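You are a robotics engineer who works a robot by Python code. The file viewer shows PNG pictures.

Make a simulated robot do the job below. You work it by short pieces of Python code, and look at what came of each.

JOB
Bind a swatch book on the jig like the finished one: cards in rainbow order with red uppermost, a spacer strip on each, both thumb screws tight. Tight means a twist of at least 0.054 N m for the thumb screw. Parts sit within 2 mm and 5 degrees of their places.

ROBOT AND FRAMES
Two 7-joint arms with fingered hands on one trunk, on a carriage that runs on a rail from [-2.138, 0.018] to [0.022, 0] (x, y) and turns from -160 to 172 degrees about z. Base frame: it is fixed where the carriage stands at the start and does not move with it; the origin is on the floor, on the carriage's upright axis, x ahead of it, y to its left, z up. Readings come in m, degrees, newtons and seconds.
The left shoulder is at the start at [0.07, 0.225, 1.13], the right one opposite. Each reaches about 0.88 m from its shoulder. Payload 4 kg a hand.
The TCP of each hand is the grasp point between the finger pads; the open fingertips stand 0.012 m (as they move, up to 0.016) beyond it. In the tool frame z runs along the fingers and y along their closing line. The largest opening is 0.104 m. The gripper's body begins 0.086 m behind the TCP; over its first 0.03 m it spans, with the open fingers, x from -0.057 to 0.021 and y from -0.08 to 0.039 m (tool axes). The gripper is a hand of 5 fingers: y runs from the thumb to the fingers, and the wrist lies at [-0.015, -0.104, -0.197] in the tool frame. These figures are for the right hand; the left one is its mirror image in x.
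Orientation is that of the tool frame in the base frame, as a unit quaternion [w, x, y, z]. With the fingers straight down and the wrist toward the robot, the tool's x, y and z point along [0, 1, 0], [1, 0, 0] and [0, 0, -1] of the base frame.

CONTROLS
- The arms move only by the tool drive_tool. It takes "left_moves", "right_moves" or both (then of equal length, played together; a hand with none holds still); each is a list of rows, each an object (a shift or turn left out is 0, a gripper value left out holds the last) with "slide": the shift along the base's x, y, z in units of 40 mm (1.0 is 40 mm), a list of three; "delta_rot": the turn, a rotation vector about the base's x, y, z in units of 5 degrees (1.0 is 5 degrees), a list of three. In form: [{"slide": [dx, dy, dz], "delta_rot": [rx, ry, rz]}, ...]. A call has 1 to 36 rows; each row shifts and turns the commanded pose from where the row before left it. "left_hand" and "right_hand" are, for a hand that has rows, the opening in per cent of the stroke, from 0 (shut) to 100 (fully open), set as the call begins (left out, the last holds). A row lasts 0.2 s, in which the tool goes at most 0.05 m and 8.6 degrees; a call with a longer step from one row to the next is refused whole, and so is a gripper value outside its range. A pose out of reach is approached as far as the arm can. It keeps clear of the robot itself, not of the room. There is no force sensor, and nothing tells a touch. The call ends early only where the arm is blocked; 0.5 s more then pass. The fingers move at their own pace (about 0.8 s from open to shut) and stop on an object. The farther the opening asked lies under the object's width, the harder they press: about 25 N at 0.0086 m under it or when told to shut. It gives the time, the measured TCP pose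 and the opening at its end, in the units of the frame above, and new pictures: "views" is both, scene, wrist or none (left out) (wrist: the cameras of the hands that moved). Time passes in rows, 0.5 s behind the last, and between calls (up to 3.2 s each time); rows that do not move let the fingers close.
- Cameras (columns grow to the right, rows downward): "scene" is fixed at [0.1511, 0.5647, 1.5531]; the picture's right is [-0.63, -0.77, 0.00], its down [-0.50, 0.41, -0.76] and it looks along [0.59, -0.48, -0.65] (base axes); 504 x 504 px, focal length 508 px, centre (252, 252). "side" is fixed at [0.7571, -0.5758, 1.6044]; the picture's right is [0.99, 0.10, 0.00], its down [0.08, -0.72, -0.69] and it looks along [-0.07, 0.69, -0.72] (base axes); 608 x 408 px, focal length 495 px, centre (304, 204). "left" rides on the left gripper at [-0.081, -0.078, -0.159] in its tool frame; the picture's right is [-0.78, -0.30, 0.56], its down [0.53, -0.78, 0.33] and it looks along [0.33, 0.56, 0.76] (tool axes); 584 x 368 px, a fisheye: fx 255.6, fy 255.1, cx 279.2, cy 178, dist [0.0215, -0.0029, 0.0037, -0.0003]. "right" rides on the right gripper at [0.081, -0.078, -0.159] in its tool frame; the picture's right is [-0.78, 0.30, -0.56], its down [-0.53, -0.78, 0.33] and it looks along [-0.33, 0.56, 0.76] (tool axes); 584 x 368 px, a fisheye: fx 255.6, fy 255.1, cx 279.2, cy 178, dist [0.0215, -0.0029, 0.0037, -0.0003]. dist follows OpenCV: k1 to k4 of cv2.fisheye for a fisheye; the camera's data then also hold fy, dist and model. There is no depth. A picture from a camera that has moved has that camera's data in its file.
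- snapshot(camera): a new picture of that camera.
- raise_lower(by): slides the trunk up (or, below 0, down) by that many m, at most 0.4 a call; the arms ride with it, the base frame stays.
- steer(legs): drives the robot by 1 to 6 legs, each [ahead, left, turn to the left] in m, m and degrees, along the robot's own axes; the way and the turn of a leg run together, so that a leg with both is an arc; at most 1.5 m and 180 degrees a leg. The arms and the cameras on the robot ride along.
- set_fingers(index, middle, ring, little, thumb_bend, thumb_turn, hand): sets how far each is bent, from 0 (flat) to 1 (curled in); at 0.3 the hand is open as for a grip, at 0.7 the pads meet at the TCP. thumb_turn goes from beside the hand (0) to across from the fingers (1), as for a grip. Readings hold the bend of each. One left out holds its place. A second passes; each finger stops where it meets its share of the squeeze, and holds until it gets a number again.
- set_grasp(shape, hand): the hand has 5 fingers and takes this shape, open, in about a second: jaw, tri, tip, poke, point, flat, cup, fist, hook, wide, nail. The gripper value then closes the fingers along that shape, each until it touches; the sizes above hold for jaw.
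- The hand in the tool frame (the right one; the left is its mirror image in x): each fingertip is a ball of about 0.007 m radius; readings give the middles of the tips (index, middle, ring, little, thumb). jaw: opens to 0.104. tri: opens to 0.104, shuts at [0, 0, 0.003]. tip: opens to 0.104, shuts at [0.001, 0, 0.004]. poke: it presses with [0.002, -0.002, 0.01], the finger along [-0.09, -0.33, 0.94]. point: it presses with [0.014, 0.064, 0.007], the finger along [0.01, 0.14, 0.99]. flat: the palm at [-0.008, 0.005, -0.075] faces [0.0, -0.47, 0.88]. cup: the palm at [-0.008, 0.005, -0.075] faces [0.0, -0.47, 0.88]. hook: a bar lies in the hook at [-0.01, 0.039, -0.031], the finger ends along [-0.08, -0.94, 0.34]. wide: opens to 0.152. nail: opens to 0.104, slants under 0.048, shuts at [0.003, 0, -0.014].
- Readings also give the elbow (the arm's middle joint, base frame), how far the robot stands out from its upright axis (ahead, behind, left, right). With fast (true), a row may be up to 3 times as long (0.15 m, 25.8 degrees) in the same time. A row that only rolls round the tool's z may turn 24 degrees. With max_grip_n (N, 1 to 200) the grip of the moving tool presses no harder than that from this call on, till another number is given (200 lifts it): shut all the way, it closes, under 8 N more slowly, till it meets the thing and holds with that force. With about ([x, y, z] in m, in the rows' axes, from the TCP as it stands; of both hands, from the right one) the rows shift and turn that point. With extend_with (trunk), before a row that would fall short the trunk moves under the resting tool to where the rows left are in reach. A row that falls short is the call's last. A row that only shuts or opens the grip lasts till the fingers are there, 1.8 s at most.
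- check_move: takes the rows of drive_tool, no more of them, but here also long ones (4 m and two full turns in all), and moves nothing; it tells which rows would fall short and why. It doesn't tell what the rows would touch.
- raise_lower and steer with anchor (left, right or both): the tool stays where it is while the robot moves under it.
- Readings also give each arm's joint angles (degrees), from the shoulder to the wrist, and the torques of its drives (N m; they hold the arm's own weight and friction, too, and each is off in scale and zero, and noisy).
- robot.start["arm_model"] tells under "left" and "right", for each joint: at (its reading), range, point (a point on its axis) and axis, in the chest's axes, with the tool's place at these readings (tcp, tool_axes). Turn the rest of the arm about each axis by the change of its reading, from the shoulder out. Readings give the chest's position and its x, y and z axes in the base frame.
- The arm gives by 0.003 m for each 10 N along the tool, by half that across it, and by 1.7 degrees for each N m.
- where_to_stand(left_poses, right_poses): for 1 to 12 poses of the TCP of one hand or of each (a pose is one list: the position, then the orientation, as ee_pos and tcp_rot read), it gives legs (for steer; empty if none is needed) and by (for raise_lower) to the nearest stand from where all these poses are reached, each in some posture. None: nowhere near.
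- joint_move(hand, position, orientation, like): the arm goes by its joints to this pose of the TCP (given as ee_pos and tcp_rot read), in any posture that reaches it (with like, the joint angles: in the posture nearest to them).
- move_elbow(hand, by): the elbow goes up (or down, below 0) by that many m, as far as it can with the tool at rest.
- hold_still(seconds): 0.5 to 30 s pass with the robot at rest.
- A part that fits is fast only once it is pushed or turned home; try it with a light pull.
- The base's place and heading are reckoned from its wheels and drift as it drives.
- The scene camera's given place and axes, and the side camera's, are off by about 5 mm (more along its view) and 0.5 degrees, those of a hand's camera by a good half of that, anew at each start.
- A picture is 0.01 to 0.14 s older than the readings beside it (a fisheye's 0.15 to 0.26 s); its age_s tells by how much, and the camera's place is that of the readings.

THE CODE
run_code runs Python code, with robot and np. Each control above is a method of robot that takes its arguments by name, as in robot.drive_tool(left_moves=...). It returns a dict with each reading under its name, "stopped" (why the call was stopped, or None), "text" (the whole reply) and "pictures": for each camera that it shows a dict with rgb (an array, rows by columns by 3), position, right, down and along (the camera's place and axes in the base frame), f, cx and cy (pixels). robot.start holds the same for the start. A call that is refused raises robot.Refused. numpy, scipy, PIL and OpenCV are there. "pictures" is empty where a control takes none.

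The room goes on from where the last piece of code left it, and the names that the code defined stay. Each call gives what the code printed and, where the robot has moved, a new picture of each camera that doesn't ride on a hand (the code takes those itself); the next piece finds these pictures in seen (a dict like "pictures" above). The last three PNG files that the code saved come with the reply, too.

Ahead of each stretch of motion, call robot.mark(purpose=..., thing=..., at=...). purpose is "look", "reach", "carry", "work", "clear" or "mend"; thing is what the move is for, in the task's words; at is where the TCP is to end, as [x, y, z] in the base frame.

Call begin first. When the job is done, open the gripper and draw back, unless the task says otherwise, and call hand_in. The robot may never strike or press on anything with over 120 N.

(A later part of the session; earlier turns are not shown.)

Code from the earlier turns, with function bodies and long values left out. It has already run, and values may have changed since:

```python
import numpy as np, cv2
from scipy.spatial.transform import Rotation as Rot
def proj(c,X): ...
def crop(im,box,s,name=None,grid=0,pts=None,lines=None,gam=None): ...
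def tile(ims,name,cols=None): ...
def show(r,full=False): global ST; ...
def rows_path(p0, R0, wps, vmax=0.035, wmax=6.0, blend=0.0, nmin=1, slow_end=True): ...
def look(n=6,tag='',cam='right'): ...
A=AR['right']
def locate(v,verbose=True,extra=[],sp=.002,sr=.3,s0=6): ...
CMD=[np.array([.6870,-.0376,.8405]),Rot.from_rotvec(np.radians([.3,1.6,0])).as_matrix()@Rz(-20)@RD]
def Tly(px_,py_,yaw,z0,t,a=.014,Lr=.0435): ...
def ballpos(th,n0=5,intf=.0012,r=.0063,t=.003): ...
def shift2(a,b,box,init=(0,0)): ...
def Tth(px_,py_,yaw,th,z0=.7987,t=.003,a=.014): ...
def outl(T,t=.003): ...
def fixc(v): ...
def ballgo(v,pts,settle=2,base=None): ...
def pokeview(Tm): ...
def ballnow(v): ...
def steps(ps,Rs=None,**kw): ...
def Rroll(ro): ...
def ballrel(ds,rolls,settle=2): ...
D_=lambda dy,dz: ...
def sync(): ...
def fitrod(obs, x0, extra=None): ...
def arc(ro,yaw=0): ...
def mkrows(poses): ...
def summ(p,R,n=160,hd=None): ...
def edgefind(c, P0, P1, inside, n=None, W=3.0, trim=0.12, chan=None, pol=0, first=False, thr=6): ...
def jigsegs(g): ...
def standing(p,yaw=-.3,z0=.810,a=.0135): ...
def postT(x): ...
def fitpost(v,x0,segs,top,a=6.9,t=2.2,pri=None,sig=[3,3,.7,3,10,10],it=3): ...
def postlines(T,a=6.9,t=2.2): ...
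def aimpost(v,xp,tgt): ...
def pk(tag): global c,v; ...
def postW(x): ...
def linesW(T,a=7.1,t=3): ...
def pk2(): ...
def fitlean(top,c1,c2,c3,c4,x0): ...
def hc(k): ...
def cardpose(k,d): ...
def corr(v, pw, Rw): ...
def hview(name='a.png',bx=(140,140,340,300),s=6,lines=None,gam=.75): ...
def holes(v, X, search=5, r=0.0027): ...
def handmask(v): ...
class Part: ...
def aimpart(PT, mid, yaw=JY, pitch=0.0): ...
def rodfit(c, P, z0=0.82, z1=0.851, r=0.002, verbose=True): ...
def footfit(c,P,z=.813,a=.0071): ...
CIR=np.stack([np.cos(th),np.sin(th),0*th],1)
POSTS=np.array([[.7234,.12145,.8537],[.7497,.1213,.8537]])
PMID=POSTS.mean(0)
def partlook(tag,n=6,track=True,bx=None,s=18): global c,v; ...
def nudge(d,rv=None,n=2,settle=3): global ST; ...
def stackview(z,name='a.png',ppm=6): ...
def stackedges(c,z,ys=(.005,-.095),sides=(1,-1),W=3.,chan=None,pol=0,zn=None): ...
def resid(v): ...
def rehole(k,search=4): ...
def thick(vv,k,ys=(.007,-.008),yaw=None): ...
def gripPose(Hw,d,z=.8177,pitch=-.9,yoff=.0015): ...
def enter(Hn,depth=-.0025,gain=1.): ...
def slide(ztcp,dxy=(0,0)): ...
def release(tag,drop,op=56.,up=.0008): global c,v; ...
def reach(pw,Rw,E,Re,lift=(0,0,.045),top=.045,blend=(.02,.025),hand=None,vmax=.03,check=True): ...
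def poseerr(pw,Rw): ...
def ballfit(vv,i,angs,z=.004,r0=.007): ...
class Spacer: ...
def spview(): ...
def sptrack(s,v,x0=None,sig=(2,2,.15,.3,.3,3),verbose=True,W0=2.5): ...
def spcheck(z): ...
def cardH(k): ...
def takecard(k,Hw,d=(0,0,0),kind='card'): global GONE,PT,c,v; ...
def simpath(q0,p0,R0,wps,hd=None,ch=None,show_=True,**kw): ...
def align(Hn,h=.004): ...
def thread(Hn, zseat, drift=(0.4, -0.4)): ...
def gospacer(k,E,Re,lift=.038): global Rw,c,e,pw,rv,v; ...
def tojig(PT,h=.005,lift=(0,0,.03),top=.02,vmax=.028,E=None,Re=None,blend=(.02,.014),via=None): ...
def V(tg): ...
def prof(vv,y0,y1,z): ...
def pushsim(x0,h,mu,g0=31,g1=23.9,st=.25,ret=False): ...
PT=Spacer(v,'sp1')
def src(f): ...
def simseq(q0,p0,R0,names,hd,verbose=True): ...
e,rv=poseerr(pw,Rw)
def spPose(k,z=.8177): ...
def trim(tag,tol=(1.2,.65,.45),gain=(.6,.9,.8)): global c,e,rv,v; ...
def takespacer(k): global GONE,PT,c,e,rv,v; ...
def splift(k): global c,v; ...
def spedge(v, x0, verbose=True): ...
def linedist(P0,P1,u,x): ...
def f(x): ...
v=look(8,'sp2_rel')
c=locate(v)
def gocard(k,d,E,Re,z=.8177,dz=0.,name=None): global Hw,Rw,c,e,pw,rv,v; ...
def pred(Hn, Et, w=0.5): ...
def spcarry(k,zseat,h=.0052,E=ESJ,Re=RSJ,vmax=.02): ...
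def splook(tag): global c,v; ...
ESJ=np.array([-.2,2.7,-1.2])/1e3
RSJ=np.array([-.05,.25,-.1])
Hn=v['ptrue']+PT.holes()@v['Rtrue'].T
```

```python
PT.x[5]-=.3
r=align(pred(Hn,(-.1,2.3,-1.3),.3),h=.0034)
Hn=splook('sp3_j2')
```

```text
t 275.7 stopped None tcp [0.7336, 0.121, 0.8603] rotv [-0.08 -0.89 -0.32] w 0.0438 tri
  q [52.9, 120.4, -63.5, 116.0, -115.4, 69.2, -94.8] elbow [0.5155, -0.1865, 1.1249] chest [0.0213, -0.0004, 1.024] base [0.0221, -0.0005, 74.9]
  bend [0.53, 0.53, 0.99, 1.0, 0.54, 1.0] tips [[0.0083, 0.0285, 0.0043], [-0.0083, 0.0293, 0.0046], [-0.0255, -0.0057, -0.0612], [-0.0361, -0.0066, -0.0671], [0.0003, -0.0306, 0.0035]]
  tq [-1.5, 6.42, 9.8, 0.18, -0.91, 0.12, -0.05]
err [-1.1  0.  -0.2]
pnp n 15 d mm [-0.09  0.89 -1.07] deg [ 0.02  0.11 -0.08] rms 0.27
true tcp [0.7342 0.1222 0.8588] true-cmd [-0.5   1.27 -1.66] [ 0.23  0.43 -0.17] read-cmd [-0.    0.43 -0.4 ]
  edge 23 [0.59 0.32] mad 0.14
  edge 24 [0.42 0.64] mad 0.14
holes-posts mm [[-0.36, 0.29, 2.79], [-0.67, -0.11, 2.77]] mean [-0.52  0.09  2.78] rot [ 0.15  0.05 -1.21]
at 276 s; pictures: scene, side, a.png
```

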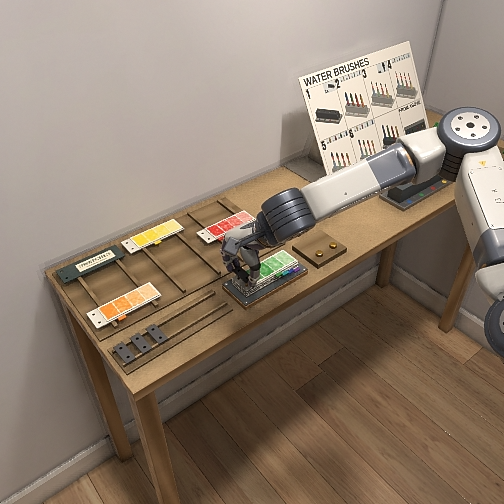

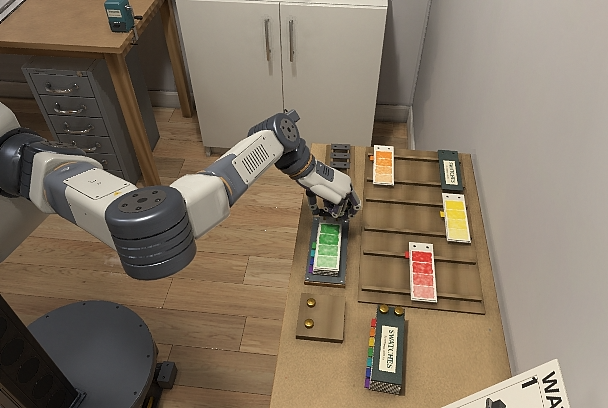

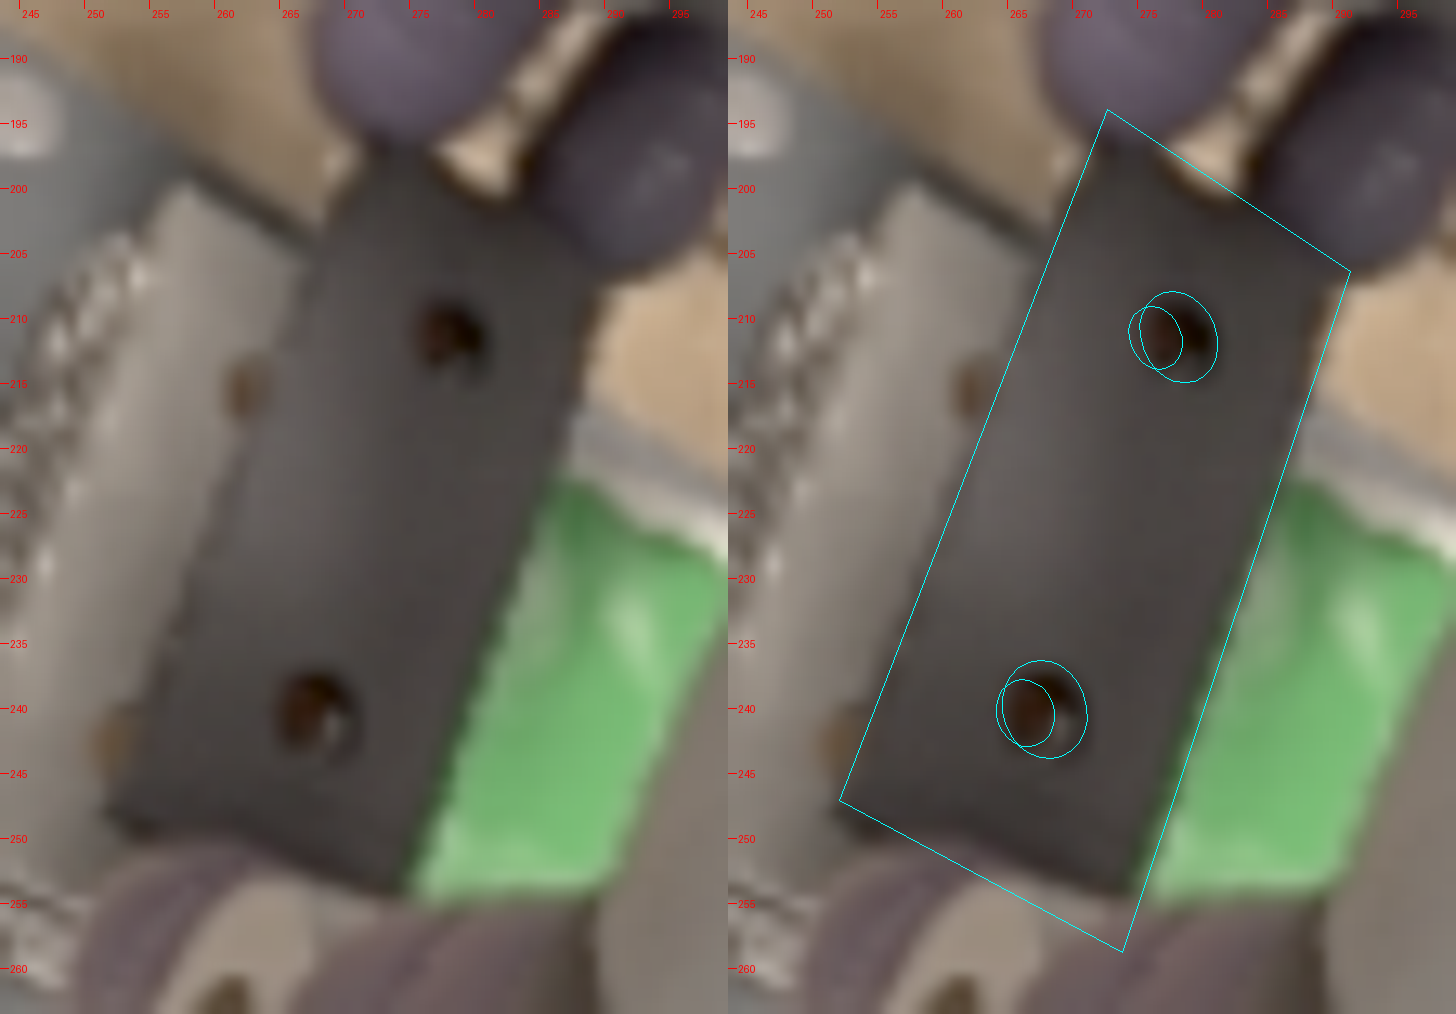

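```python
PT.x[5]-=.5
r=enter(Hn+[.0001,0,0],depth=-.002)
Hn=splook('sp3_in')
```

```text
t 277.0 stopped None tcp [0.7353, 0.1225, 0.8573] rotv [ 0.08 -0.73  0.16] w 0.0438 tri
  q [52.8, 120.3, -64.1, 115.8, -115.8, 68.4, -94.9] elbow [0.5172, -0.1878, 1.1249] chest [0.0213, -0.0004, 1.024] base [0.0221, -0.0005, 74.9]
  bend [0.53, 0.53, 0.99, 1.0, 0.54, 1.0] tips [[0.0083, 0.0285, 0.0043], [-0.0083, 0.0293, 0.0046], [-0.0255, -0.0057, -0.0612], [-0.0361, -0.0066, -0.0671], [0.0003, -0.0306, 0.0035]]
  tq [-1.15, 6.48, 9.96, 0.69, -0.91, 0.14, -0.07]
err [0.2 1.6 1.6]
pnp n 15 d mm [ 0.51  1.01 -1.56] deg [0.03 0.01 0.14] rms 0.16
true tcp [0.735  0.1232 0.855 ] true-cmd [-0.11  2.37 -0.75] [ 0.38  0.47 -0.06] read-cmd [-0.78  1.07  0.88]
  edge 23 [0.5  0.19] mad 0.14
  edge 22 [0.39 0.58] mad 0.14
holes-posts mm [[0.44, 1.12, -1.09], [0.14, 1.0, -1.11]] mean [ 0.29  1.06 -1.1 ] rot [ 0.15  0.04 -0.58]
at 277 s; pictures: scene, side, a.png
```

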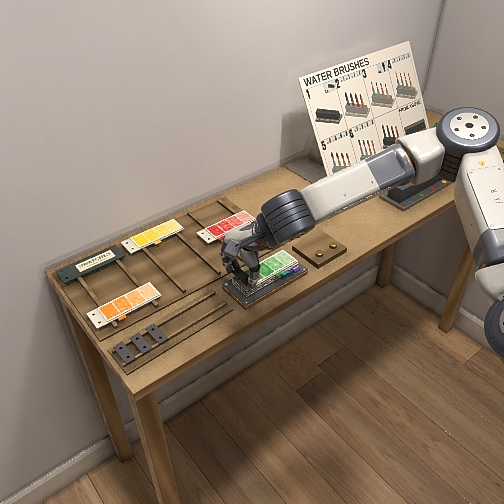

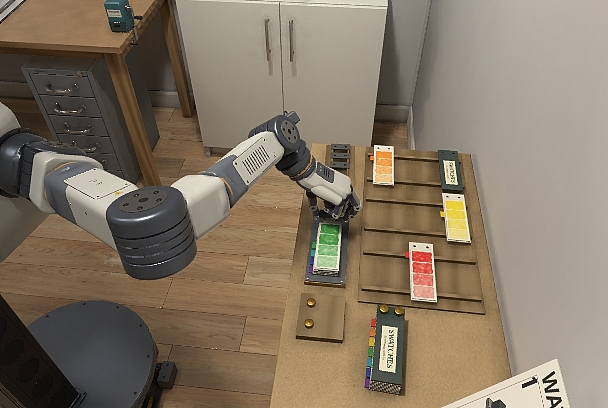

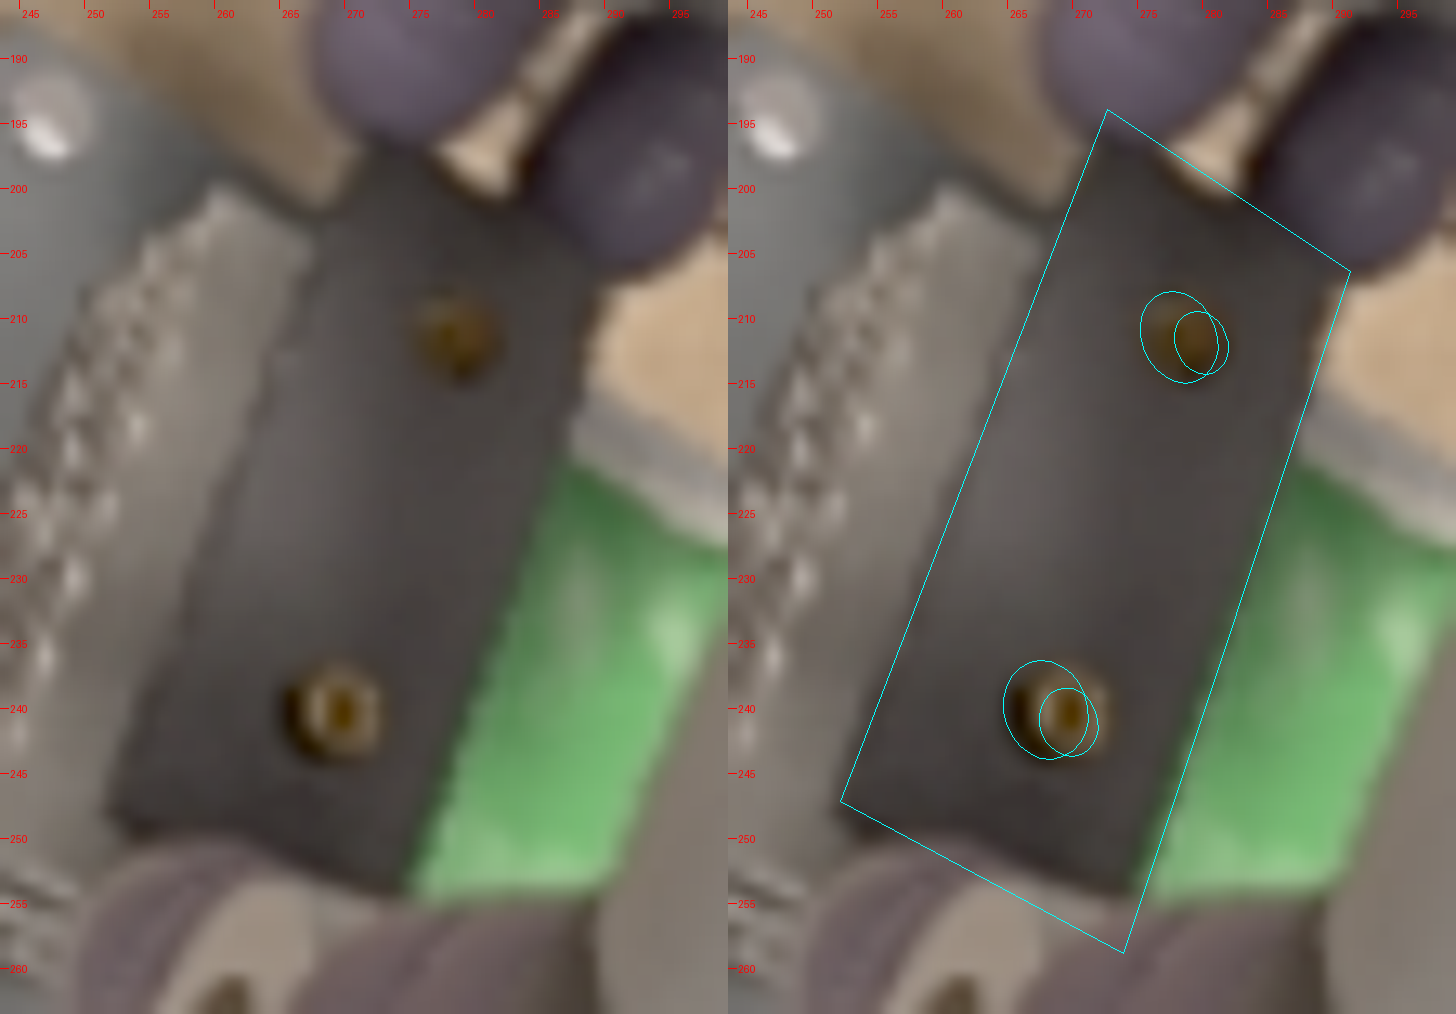

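```python
def down(ztcp,dxy):
    p=CMD[0].copy(); dz=v['ptrue'][2]-ztcp; d=np.r_[np.array(dxy)/1e3,0]
    S=((.7,.15),(1,.5),(1,.85),(1,1),(1,1),(1,1)) if dz>.011 else ((.7,.25),(1,.7),(1,1),(1,1),(1,1))
    return steps([p+d*a+[0,0,-dz*s] for a,s in S])
r=down(.8406,(-.2,-.6))
Hn=splook('sp3_seat')
if abs(Hn[:,2].mean()-.838)<.0016:
    robot.mark(purpose='clear',thing='spacer strip',at=[float(x) for x in v['ptrue']])
    release('sp3_rel',1.,up=0); spcheck(.8374)
```

```text
t 278.3 stopped None tcp [0.734, 0.1212, 0.8424] rotv [ 0.08 -0.73  0.16] w 0.0438 tri
  q [52.3, 119.9, -66.2, 116.2, -117.6, 66.7, -93.0] elbow [0.5214, -0.181, 1.1236] chest [0.0213, -0.0004, 1.024] base [0.0221, -0.0005, 74.9]
  bend [0.53, 0.53, 0.99, 1.0, 0.54, 1.0] tips [[0.0083, 0.0285, 0.0043], [-0.0083, 0.0293, 0.0046], [-0.0255, -0.0057, -0.0612], [-0.0361, -0.0066, -0.0671], [0.0012, -0.0302, 0.0033]]
  tq [-1.22, 6.8, 9.4, -0.98, -0.87, 0.14, -0.05]
err [-0.9  0.9  1.1]
pnp n 13 d mm [ 1.2   2.44 -1.75] deg [ 0.02 -0.01  0.03] rms 0.27
true tcp [0.7343 0.1221 0.8407] true-cmd [-0.62  1.79 -0.64] [ 0.41  0.47 -0.05] read-cmd [-1.88 -0.74  1.12]
  edge 24 [0.75 1.9 ] mad 0.28
  edge 24 [ 0.07 -0.42] mad 0.09
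holes-posts mm [[-0.26, -0.19, -15.33], [-0.56, -0.28, -15.35]] mean [ -0.41  -0.24 -15.34] rot [ 0.18  0.05 -0.52]
t 280.2 stopped None tcp [0.7341, 0.1211, 0.8425] rotv [ 0.08 -0.73  0.16] w 0.0595 tri
  q [52.3, 119.9, -66.2, 116.2, -117.6, 66.7, -93.0] elbow [0.5214, -0.181, 1.1236] chest [0.0213, -0.0004, 1.024] base [0.0221, -0.0005, 74.9]
  bend [0.47, 0.48, 0.95, 0.96, 0.46, 1.0] tips [[0.0094, 0.0362, 0.0036], [-0.0073, 0.0361, 0.0038], [-0.0255, -0.0068, -0.0557], [-0.0352, -0.0082, -0.0618], [-0.0005, -0.0375, 0.0036]]
  tq [-0.79, 6.66, 9.74, 0.04, -0.88, 0.18, -0.05]
err [-0.8  0.8  1.2]
pnp n 13 d mm [ 1.26  2.4  -1.76] deg [ 0.   -0.01  0.02] rms 0.34
true tcp [0.7344 0.122  0.8408] true-cmd [-0.53  1.72 -0.52] [ 0.4   0.46 -0.06] read-cmd [-1.86 -0.73  1.23]
at 280 s; pictures: scene, side, a.png
```

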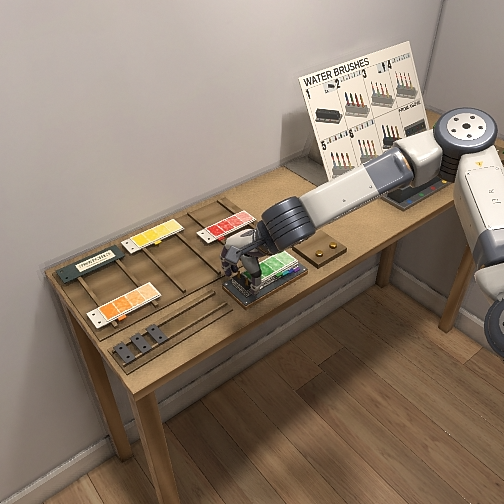

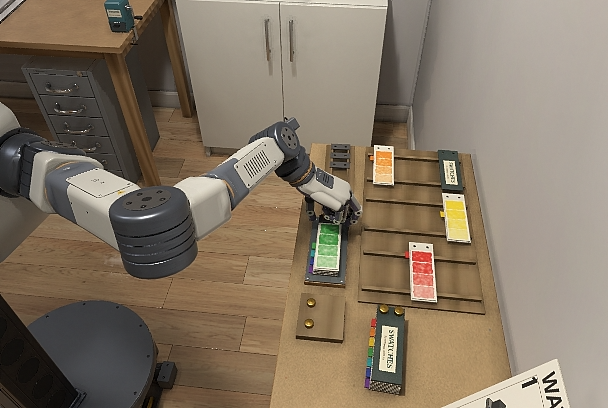

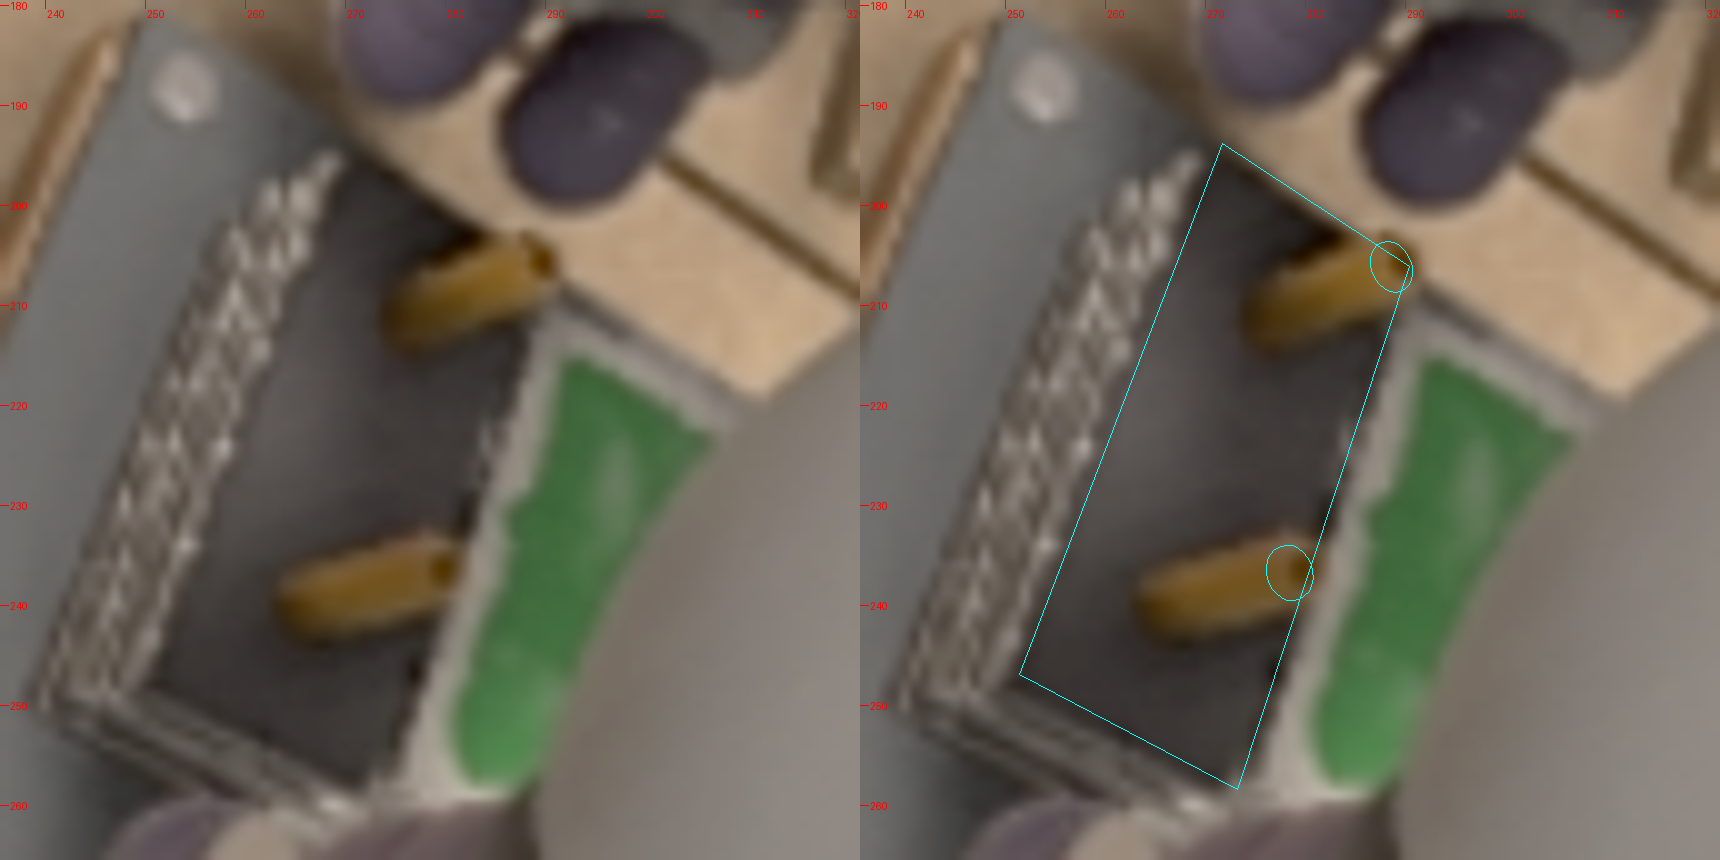

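```python
Hw=cardH('yellow'); pw,Rw=gripPose(Hw,.086,z=.8177,yoff=.0012)
wps=[(CMD[0]+[0,0,.033],None),(pw+[0,0,.05],Rw),(pw,Rw)]
o=simpath(ST['right_joint angles'],CMD[0],CMD[1],wps,vmax=.03,blend=(.012,.025))
Q=np.array([x[0] for x in o]); mar=np.minimum(Q-A.rng[:,0],A.rng[:,1]-Q).min(0); print(mar.round(0)); assert mar.min()>4
gocard('yellow',.086,(.9,1.9,-1.6),(.15,0,.1),dz=.0005)
```

```text
[0.735 0.12  0.851] [  52.  120.  -65.  116. -117.   68.  -94.] [ 0.52 -0.19  1.13] 0.0000
[0.738 0.121 0.872] [  53.  121.  -62.  115. -114.   70.  -97.] [ 0.52 -0.19  1.13] 0.0000
[0.766 0.124 0.874] [  52.  119.  -61.  109. -113.   69. -101.] [ 0.52 -0.18  1.12] 0.0000
[0.794 0.126 0.873] [  51.  116.  -60.  103. -113.   68. -105.] [ 0.53 -0.17  1.11] 0.0000
[0.822 0.129 0.872] [  51.  113.  -59.   96. -113.   67. -109.] [ 0.54 -0.15  1.1 ] 0.0000
[0.85  0.132 0.871] [  50.  109.  -58.   89. -112.   66. -113.] [ 0.55 -0.14  1.09] 0.0000
[0.878 0.135 0.871] [  50.  105.  -56.   81. -113.   66. -118.] [ 0.57 -0.12  1.08] 0.0000
[0.906 0.138 0.87 ] [  50.  101.  -52.   73. -114.   67. -124.] [ 0.58 -0.11  1.06] 0.0000
[0.934 0.141 0.869] [  51.   95.  -48.   63. -117.   68. -130.] [ 0.58 -0.08  1.04] 0.0000
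[0.962 0.144 0.869] [  55.   87.  -43.   52. -123.   69. -139.] [ 0.59 -0.05  1.02] 0.0000
[0.99  0.147 0.866] [  65.   78.  -39.   37. -134.   69. -149.] [ 0.6 -0.   1. ] 0.0000
[1.003 0.149 0.843] [  69.   74.  -39.   27. -137.   64. -153.] [0.6  0.03 1.  ] 0.0000
[1.003 0.149 0.825] [  66.   74.  -39.   27. -134.   62. -152.] [0.6  0.02 0.99] 0.0000
[1.003 0.149 0.818] [  64.   74.  -39.   27. -134.   61. -152.] [0.6  0.02 0.99] 0.0000
[101.  26.  82.  25.  27.  45.  19.]
t 283.5 stopped None tcp [1.0018, 0.1482, 0.8193] rotv [-0.24 -0.57 -1.3 ] w 0.0595 tri
  q [63.2, 73.7, -35.8, 27.9, -135.6, 62.4, -151.8] elbow [0.596, 0.0224, 0.9928] chest [0.0213, -0.0004, 1.0242] base [0.0221, -0.0005, 74.9]
  bend [0.47, 0.48, 0.95, 0.96, 0.46, 0.99] tips [[0.0094, 0.0362, 0.0036], [-0.0073, 0.0361, 0.0038], [-0.0255, -0.0068, -0.0557], [-0.0352, -0.0082, -0.0618], [-0.0005, -0.0375, 0.0036]]
  tq [7.33, 6.5, 4.79, 6.57, -0.41, -0.31, -0.01]
  rows 16 err mm [-0.1  1.5 -0.5] deg [-0.08  0.33 -0.3 ]
pnp n 5 d mm [-0.41  1.79 -1.87] deg [0.03 0.09 0.08] rms 0.06
true tcp [1.002  0.1493 0.8188] true-cmd [ 0.08  2.59 -0.99] [0.21 0.35 0.02] read-cmd [0.62 0.6  1.05]
pose err mm [-0.82  0.69  1.11] deg [ 0.06  0.35 -0.08]
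tips [[1.0404, 0.1567, 0.8156], [1.04, 0.14, 0.8154], [0.9665, 0.1481, 0.8149]]
at 284 s; pictures: scene, side, a.png
```

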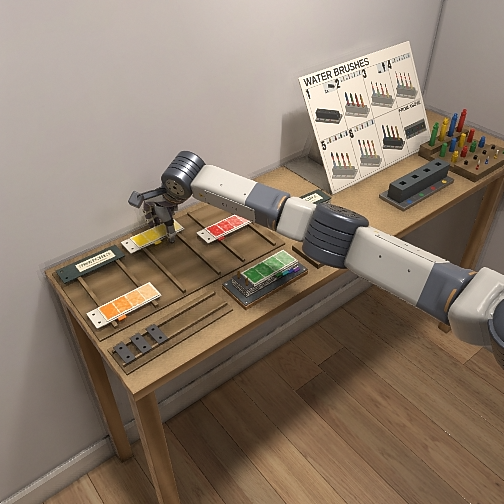

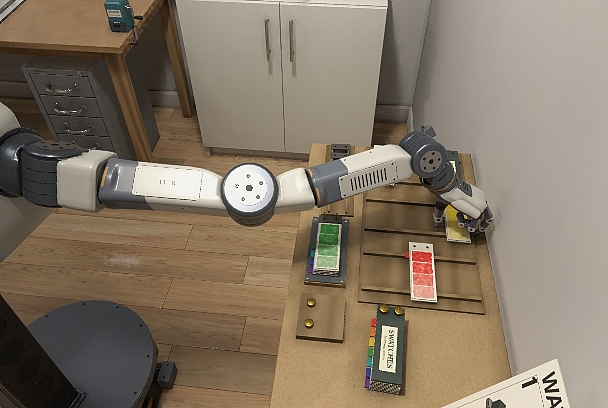

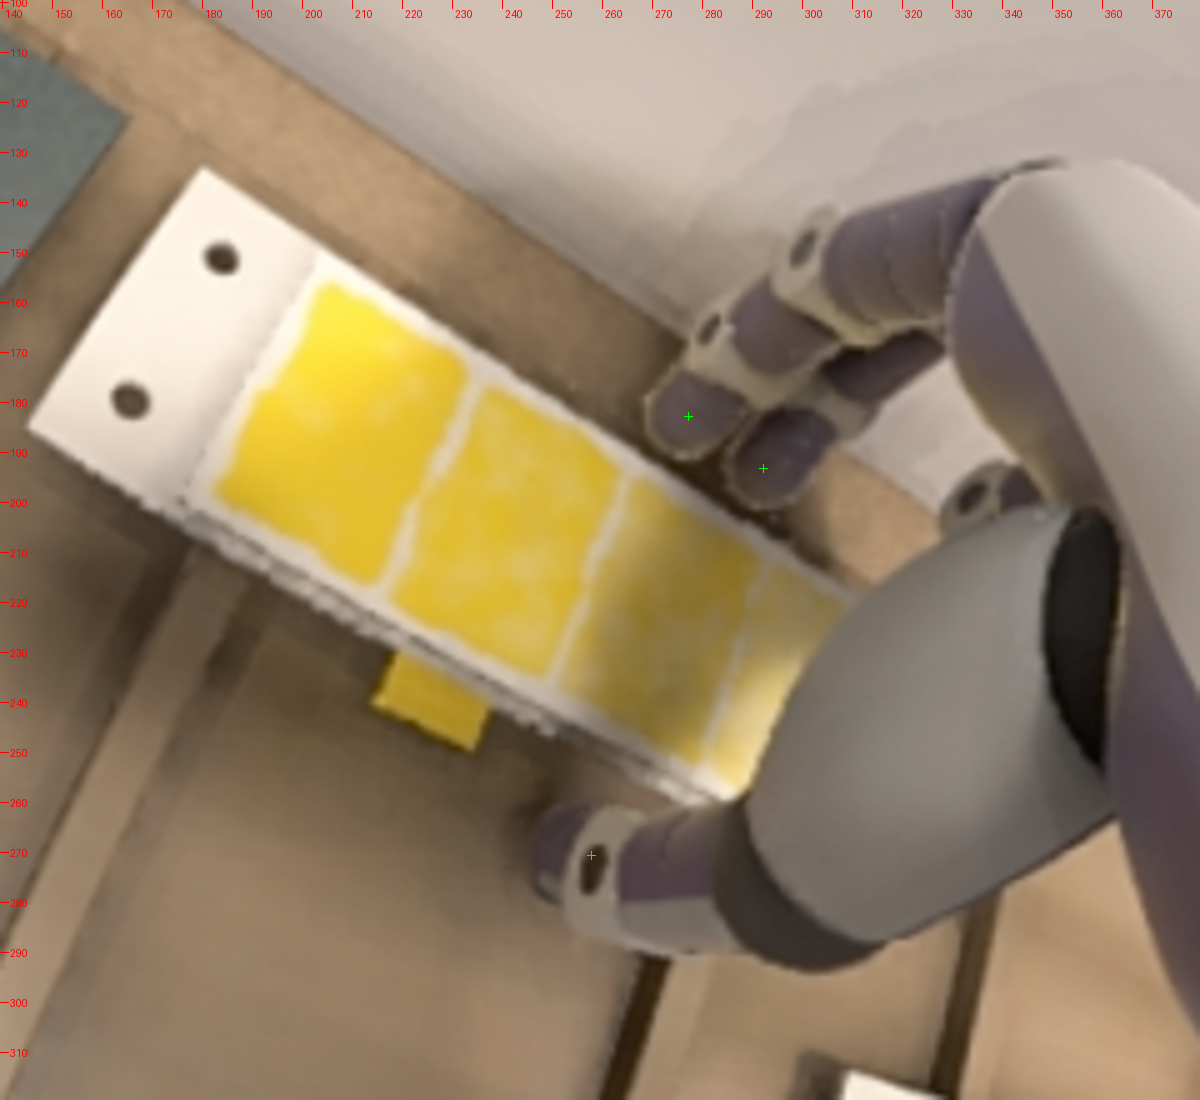

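```python
resid(v)
r=nudge(-e*[.6,.8,.85],(0,-.3,0),n=1,settle=3); v=look(6,'yellow_down2'); c=locate(v); e,rv=poseerr(pw,Rw)
ok=trim('yellow_down2',tol=(1.5,1.5,.55),gain=(.8,.9,.9)); resid(v)
if ok: takecard('yellow',Hw)
```

```text
{'front_b': [0.01, -0.01], 'yellow_a': [-0.01, 0.1], 'yellow_b': [0.02, -0.08], 'red_a': [0.04, 0.09], 'red_b': [-0.05, -0.1]}
t 284.4 None q [63.7, 73.5, -35.8, 27.3, -135.9, 62.2, -152.1] tq [7.82, 6.87, 4.49, 6.79, -0.48, -0.37, -0.02] w 0.0595 err [-0.5  1.2  0.6]
pnp n 5 d mm [ 1.36  0.99 -2.64] deg [0.13 0.03 0.02] rms 0.07
true tcp [1.0028 0.1488 0.8178] true-cmd [ 0.35  2.7  -1.1 ] [ 0.27  0.72 -0.07] read-cmd [-0.96  1.31  1.77]
pose err mm [-0.05  0.24  0.06] deg [ 0.12  0.42 -0.17]
{'front_b': [-0.01, 0.02], 'yellow_a': [0.1, 0.07], 'yellow_b': [-0.05, -0.14], 'red_a': [0.03, 0.06], 'red_b': [-0.06, -0.03]}
t 285.9 stopped None tcp [1.0019, 0.1474, 0.8195] rotv [-0.24 -0.73 -1.3 ] w 0.0438 tri
  q [63.7, 73.5, -35.8, 27.4, -135.9, 62.2, -152.1] elbow [0.5935, 0.023, 0.991] chest [0.0213, -0.0004, 1.0242] base [0.0221, -0.0005, 74.9]
  bend [0.54, 0.54, 0.99, 1.0, 0.53, 1.0] tips [[0.0074, 0.0277, 0.0038], [-0.008, 0.0286, 0.004], [-0.0254, -0.0072, -0.061], [-0.0362, -0.0065, -0.0673], [0.0004, -0.0324, 0.0022]]
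  tq [7.7, 7.03, 4.89, 6.67, -0.45, -0.21, -0.08]
err [-0.5  1.3  0.6]
pnp n 3 d mm [ 0.99  0.91 -2.66] deg [ 0.13 -0.11  0.05] rms 0.02
true tcp [1.0028 0.1489 0.8179] true-cmd [ 0.36  2.79 -0.92] [ 0.28  0.57 -0.03] read-cmd [-1.01  1.44  1.78]
track [-0.32 -0.86 -0.   -0.02 -0.04  0.23] sd [0.02 0.02 0.02 0.04 0.02 0.02] cc 0.995 holes(tool mm) [[85.45, -12.54, 2.06], [85.42, 13.46, 2.27]]
tips [[1.0326, 0.1545, 0.8145], [1.0333, 0.1391, 0.8143], [0.9724, 0.1486, 0.8154]]
at 286 s; pictures: scene, side, a.png
```

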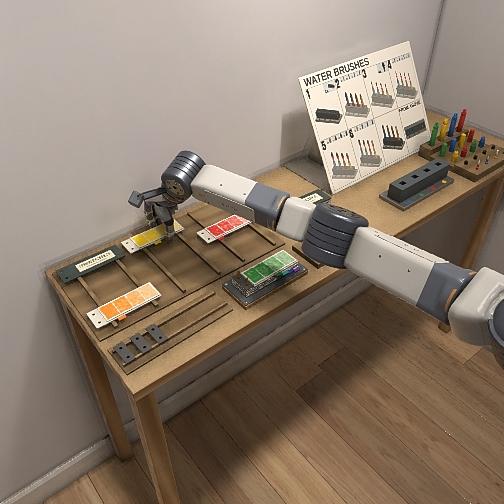

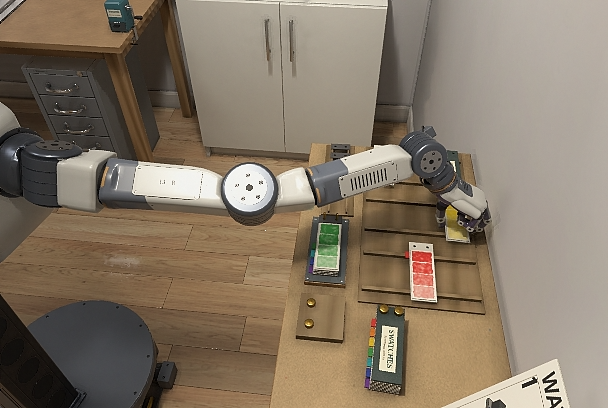

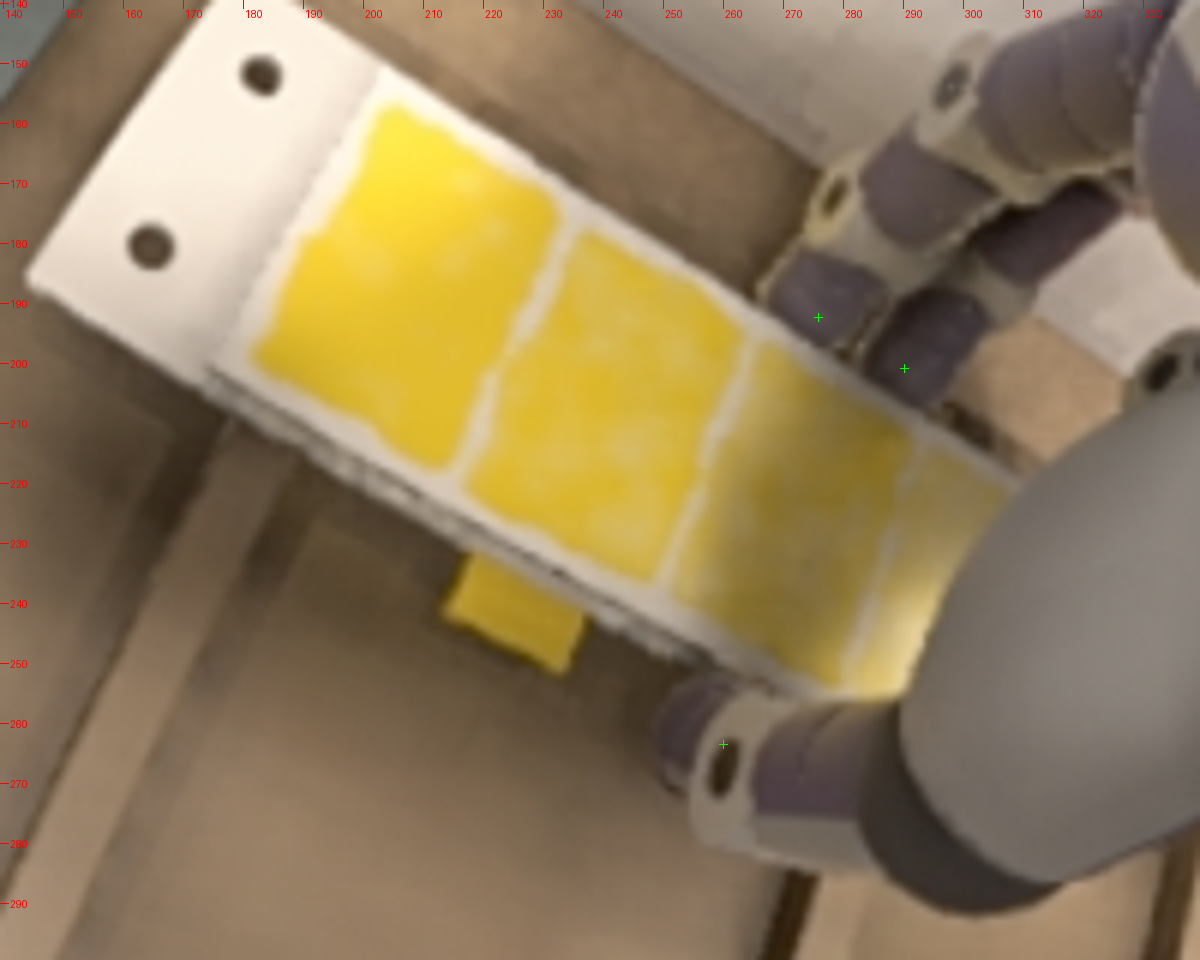

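```python
EJ=np.array([.7,1.9,-1.2])/1e3; RJ=np.array([0.0,.35,-.1])
pw,_=aimpart(PT,PMID+[0,0,.008]); robot.mark(purpose='carry',thing='yellow card',at=[float(pw[0]),float(pw[1]),.8428])
r=tojig(PT,h=.008,lift=(0,0,.045),top=.016,vmax=.024)
Hn=partlook('yellow_j1')
```

```text
margins [103.  11.  75.  26.  26.  47.  19.] end [  51.  136.  -72.  118. -111.   54. -101.] elbow [ 0.45 -0.23  1.17] min elbow z 0.99
t 289.8 stopped None tcp [0.7358, 0.034, 0.8657] rotv [ 0.08 -0.89 -0.16] w 0.0435 tri
  q [52.9, 134.9, -72.3, 118.4, -111.3, 55.3, -101.7] elbow [0.4562, -0.2289, 1.1671] chest [0.0212, -0.0004, 1.0242] base [0.0221, -0.0005, 74.9]
  bend [0.54, 0.54, 0.99, 1.0, 0.53, 1.0] tips [[0.0074, 0.0277, 0.0038], [-0.008, 0.0286, 0.004], [-0.0247, -0.0054, -0.0615], [-0.0357, -0.0071, -0.0682], [0.0004, -0.0324, 0.0022]]
  tq [-5.34, 5.69, 9.25, -0.43, -0.75, 0.05, -0.04]
  rows 19 err mm [ 0.8 -0.   0.9] deg [-0.07 -0.08 -0.04]
pnp n 5 d mm [ 0.87 -0.42 -0.58] deg [0.06 0.03 0.1 ] rms 0.22
true tcp [0.7357 0.0357 0.8645] true-cmd [ 0.63  1.62 -0.37] [ 0.13  0.27 -0.02] read-cmd [-0.3   1.74  0.33]
track [-0.34 -0.92 -0.01  0.27 -4.14  0.3 ] sd [0.01 0.02 0.02 0.02 0.06 0.02] cc 0.968 holes(tool mm) [[85.36, -12.49, 8.14], [85.28, 13.51, 8.48]]
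holes-posts mm [[0.08, -0.37, 2.93], [-0.22, -0.37, 2.84]] mean [-0.07 -0.37  2.89] rot [-3.97  0.22 -0.31]
at 290 s; pictures: scene, side, a.png
```

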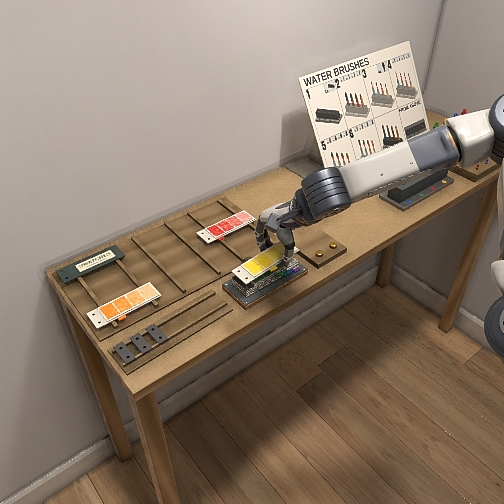

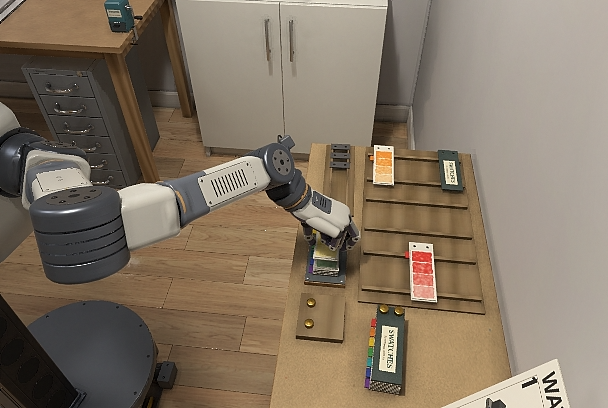

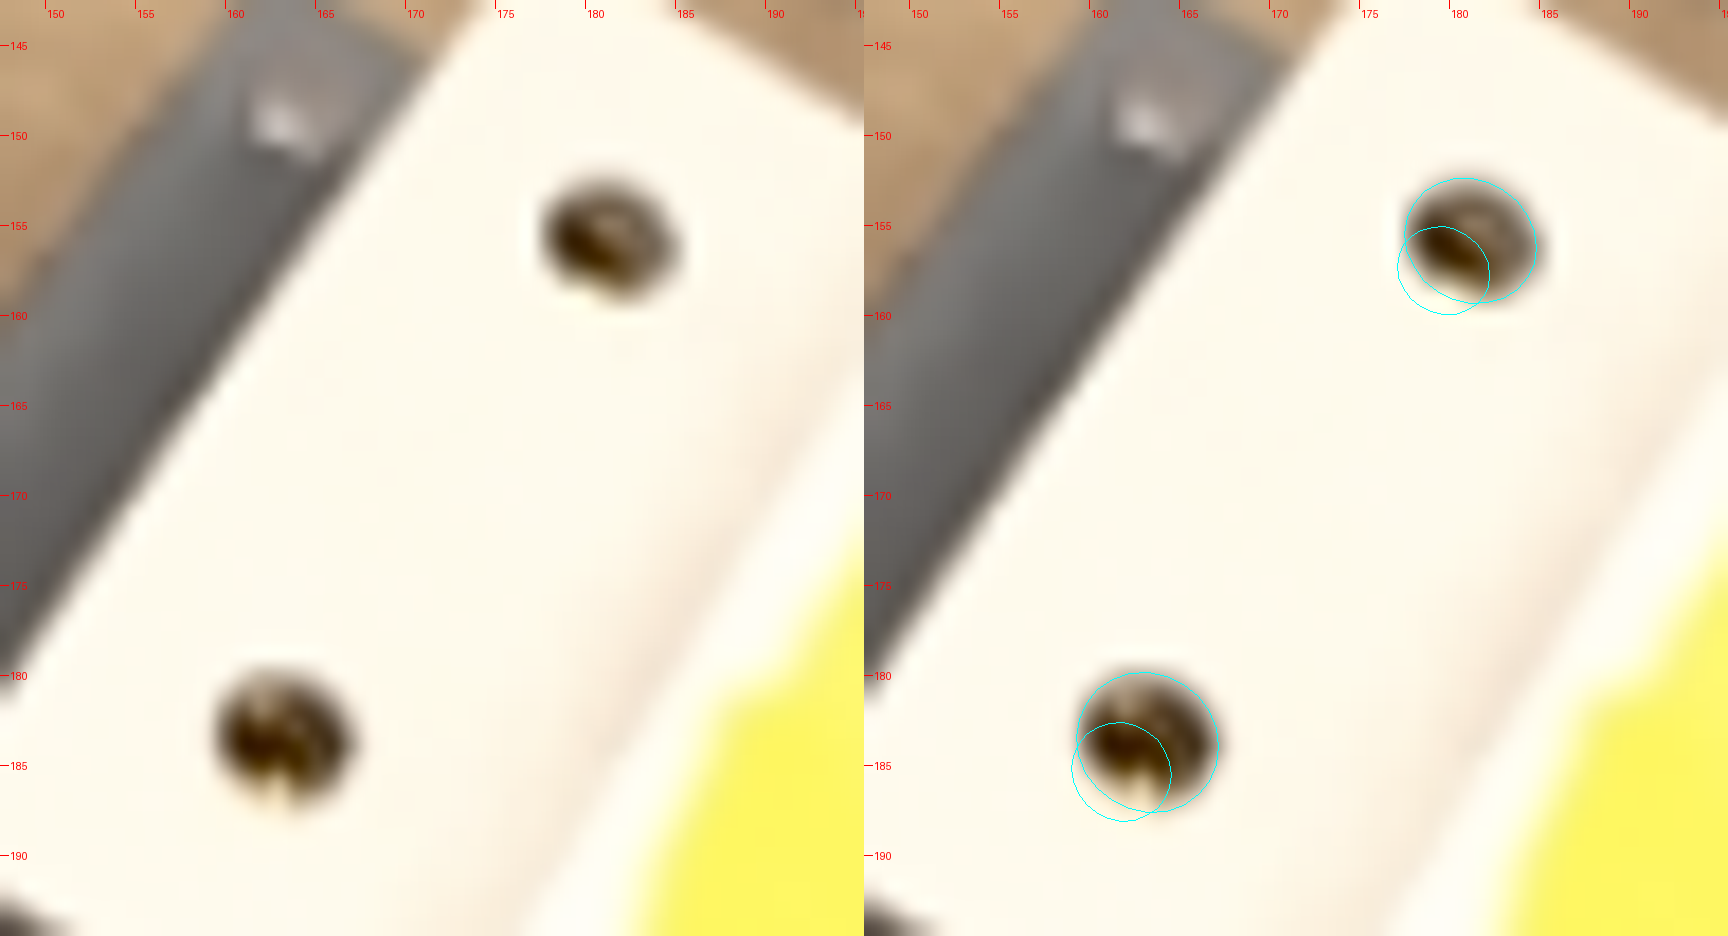

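```python
p=CMD[0]+[.0001,.0003,0]
r=steps([p+[0,0,-.0055*s] for s in (.15,.4,.68,1,1,1)])
Hn=partlook('yellow_in')
```

```text
t 291.1 stopped None tcp [0.7345, 0.035, 0.8606] rotv [ 0.08 -0.73 -0.4 ] w 0.0435 tri
  q [52.9, 134.6, -73.0, 118.5, -112.2, 55.0, -100.8] elbow [0.4576, -0.2304, 1.1629] chest [0.0213, -0.0004, 1.0242] base [0.0221, -0.0005, 74.9]
  bend [0.54, 0.54, 0.99, 1.0, 0.53, 1.0] tips [[0.0074, 0.0277, 0.0038], [-0.008, 0.0286, 0.004], [-0.0247, -0.0054, -0.0615], [-0.0357, -0.0071, -0.0682], [0.0004, -0.0324, 0.0022]]
  tq [-5.28, 5.39, 9.94, -0.59, -0.79, 0.08, -0.1]
err [-0.6  0.7  1.3]
pnp n 5 d mm [ 0.03  0.37 -1.55] deg [0.05 0.07 0.11] rms 0.25
true tcp [0.7345 0.0362 0.8586] true-cmd [-0.67  1.89 -0.76] [ 0.15  0.26 -0.08] read-cmd [-0.64  1.24  0.96]
track [-0.35 -0.92 -0.01  0.16 -4.45  0.39] sd [0.02 0.02 0.02 0.04 0.06 0.02] cc 0.968 holes(tool mm) [[85.35, -12.36, 8.62], [85.23, 13.63, 8.91]]
holes-posts mm [[-0.91, 0.21, -3.41], [-1.21, 0.15, -3.45]] mean [-1.06  0.18 -3.43] rot [-4.25  0.1  -0.46]
at 291 s; pictures: scene, side, a.png
```

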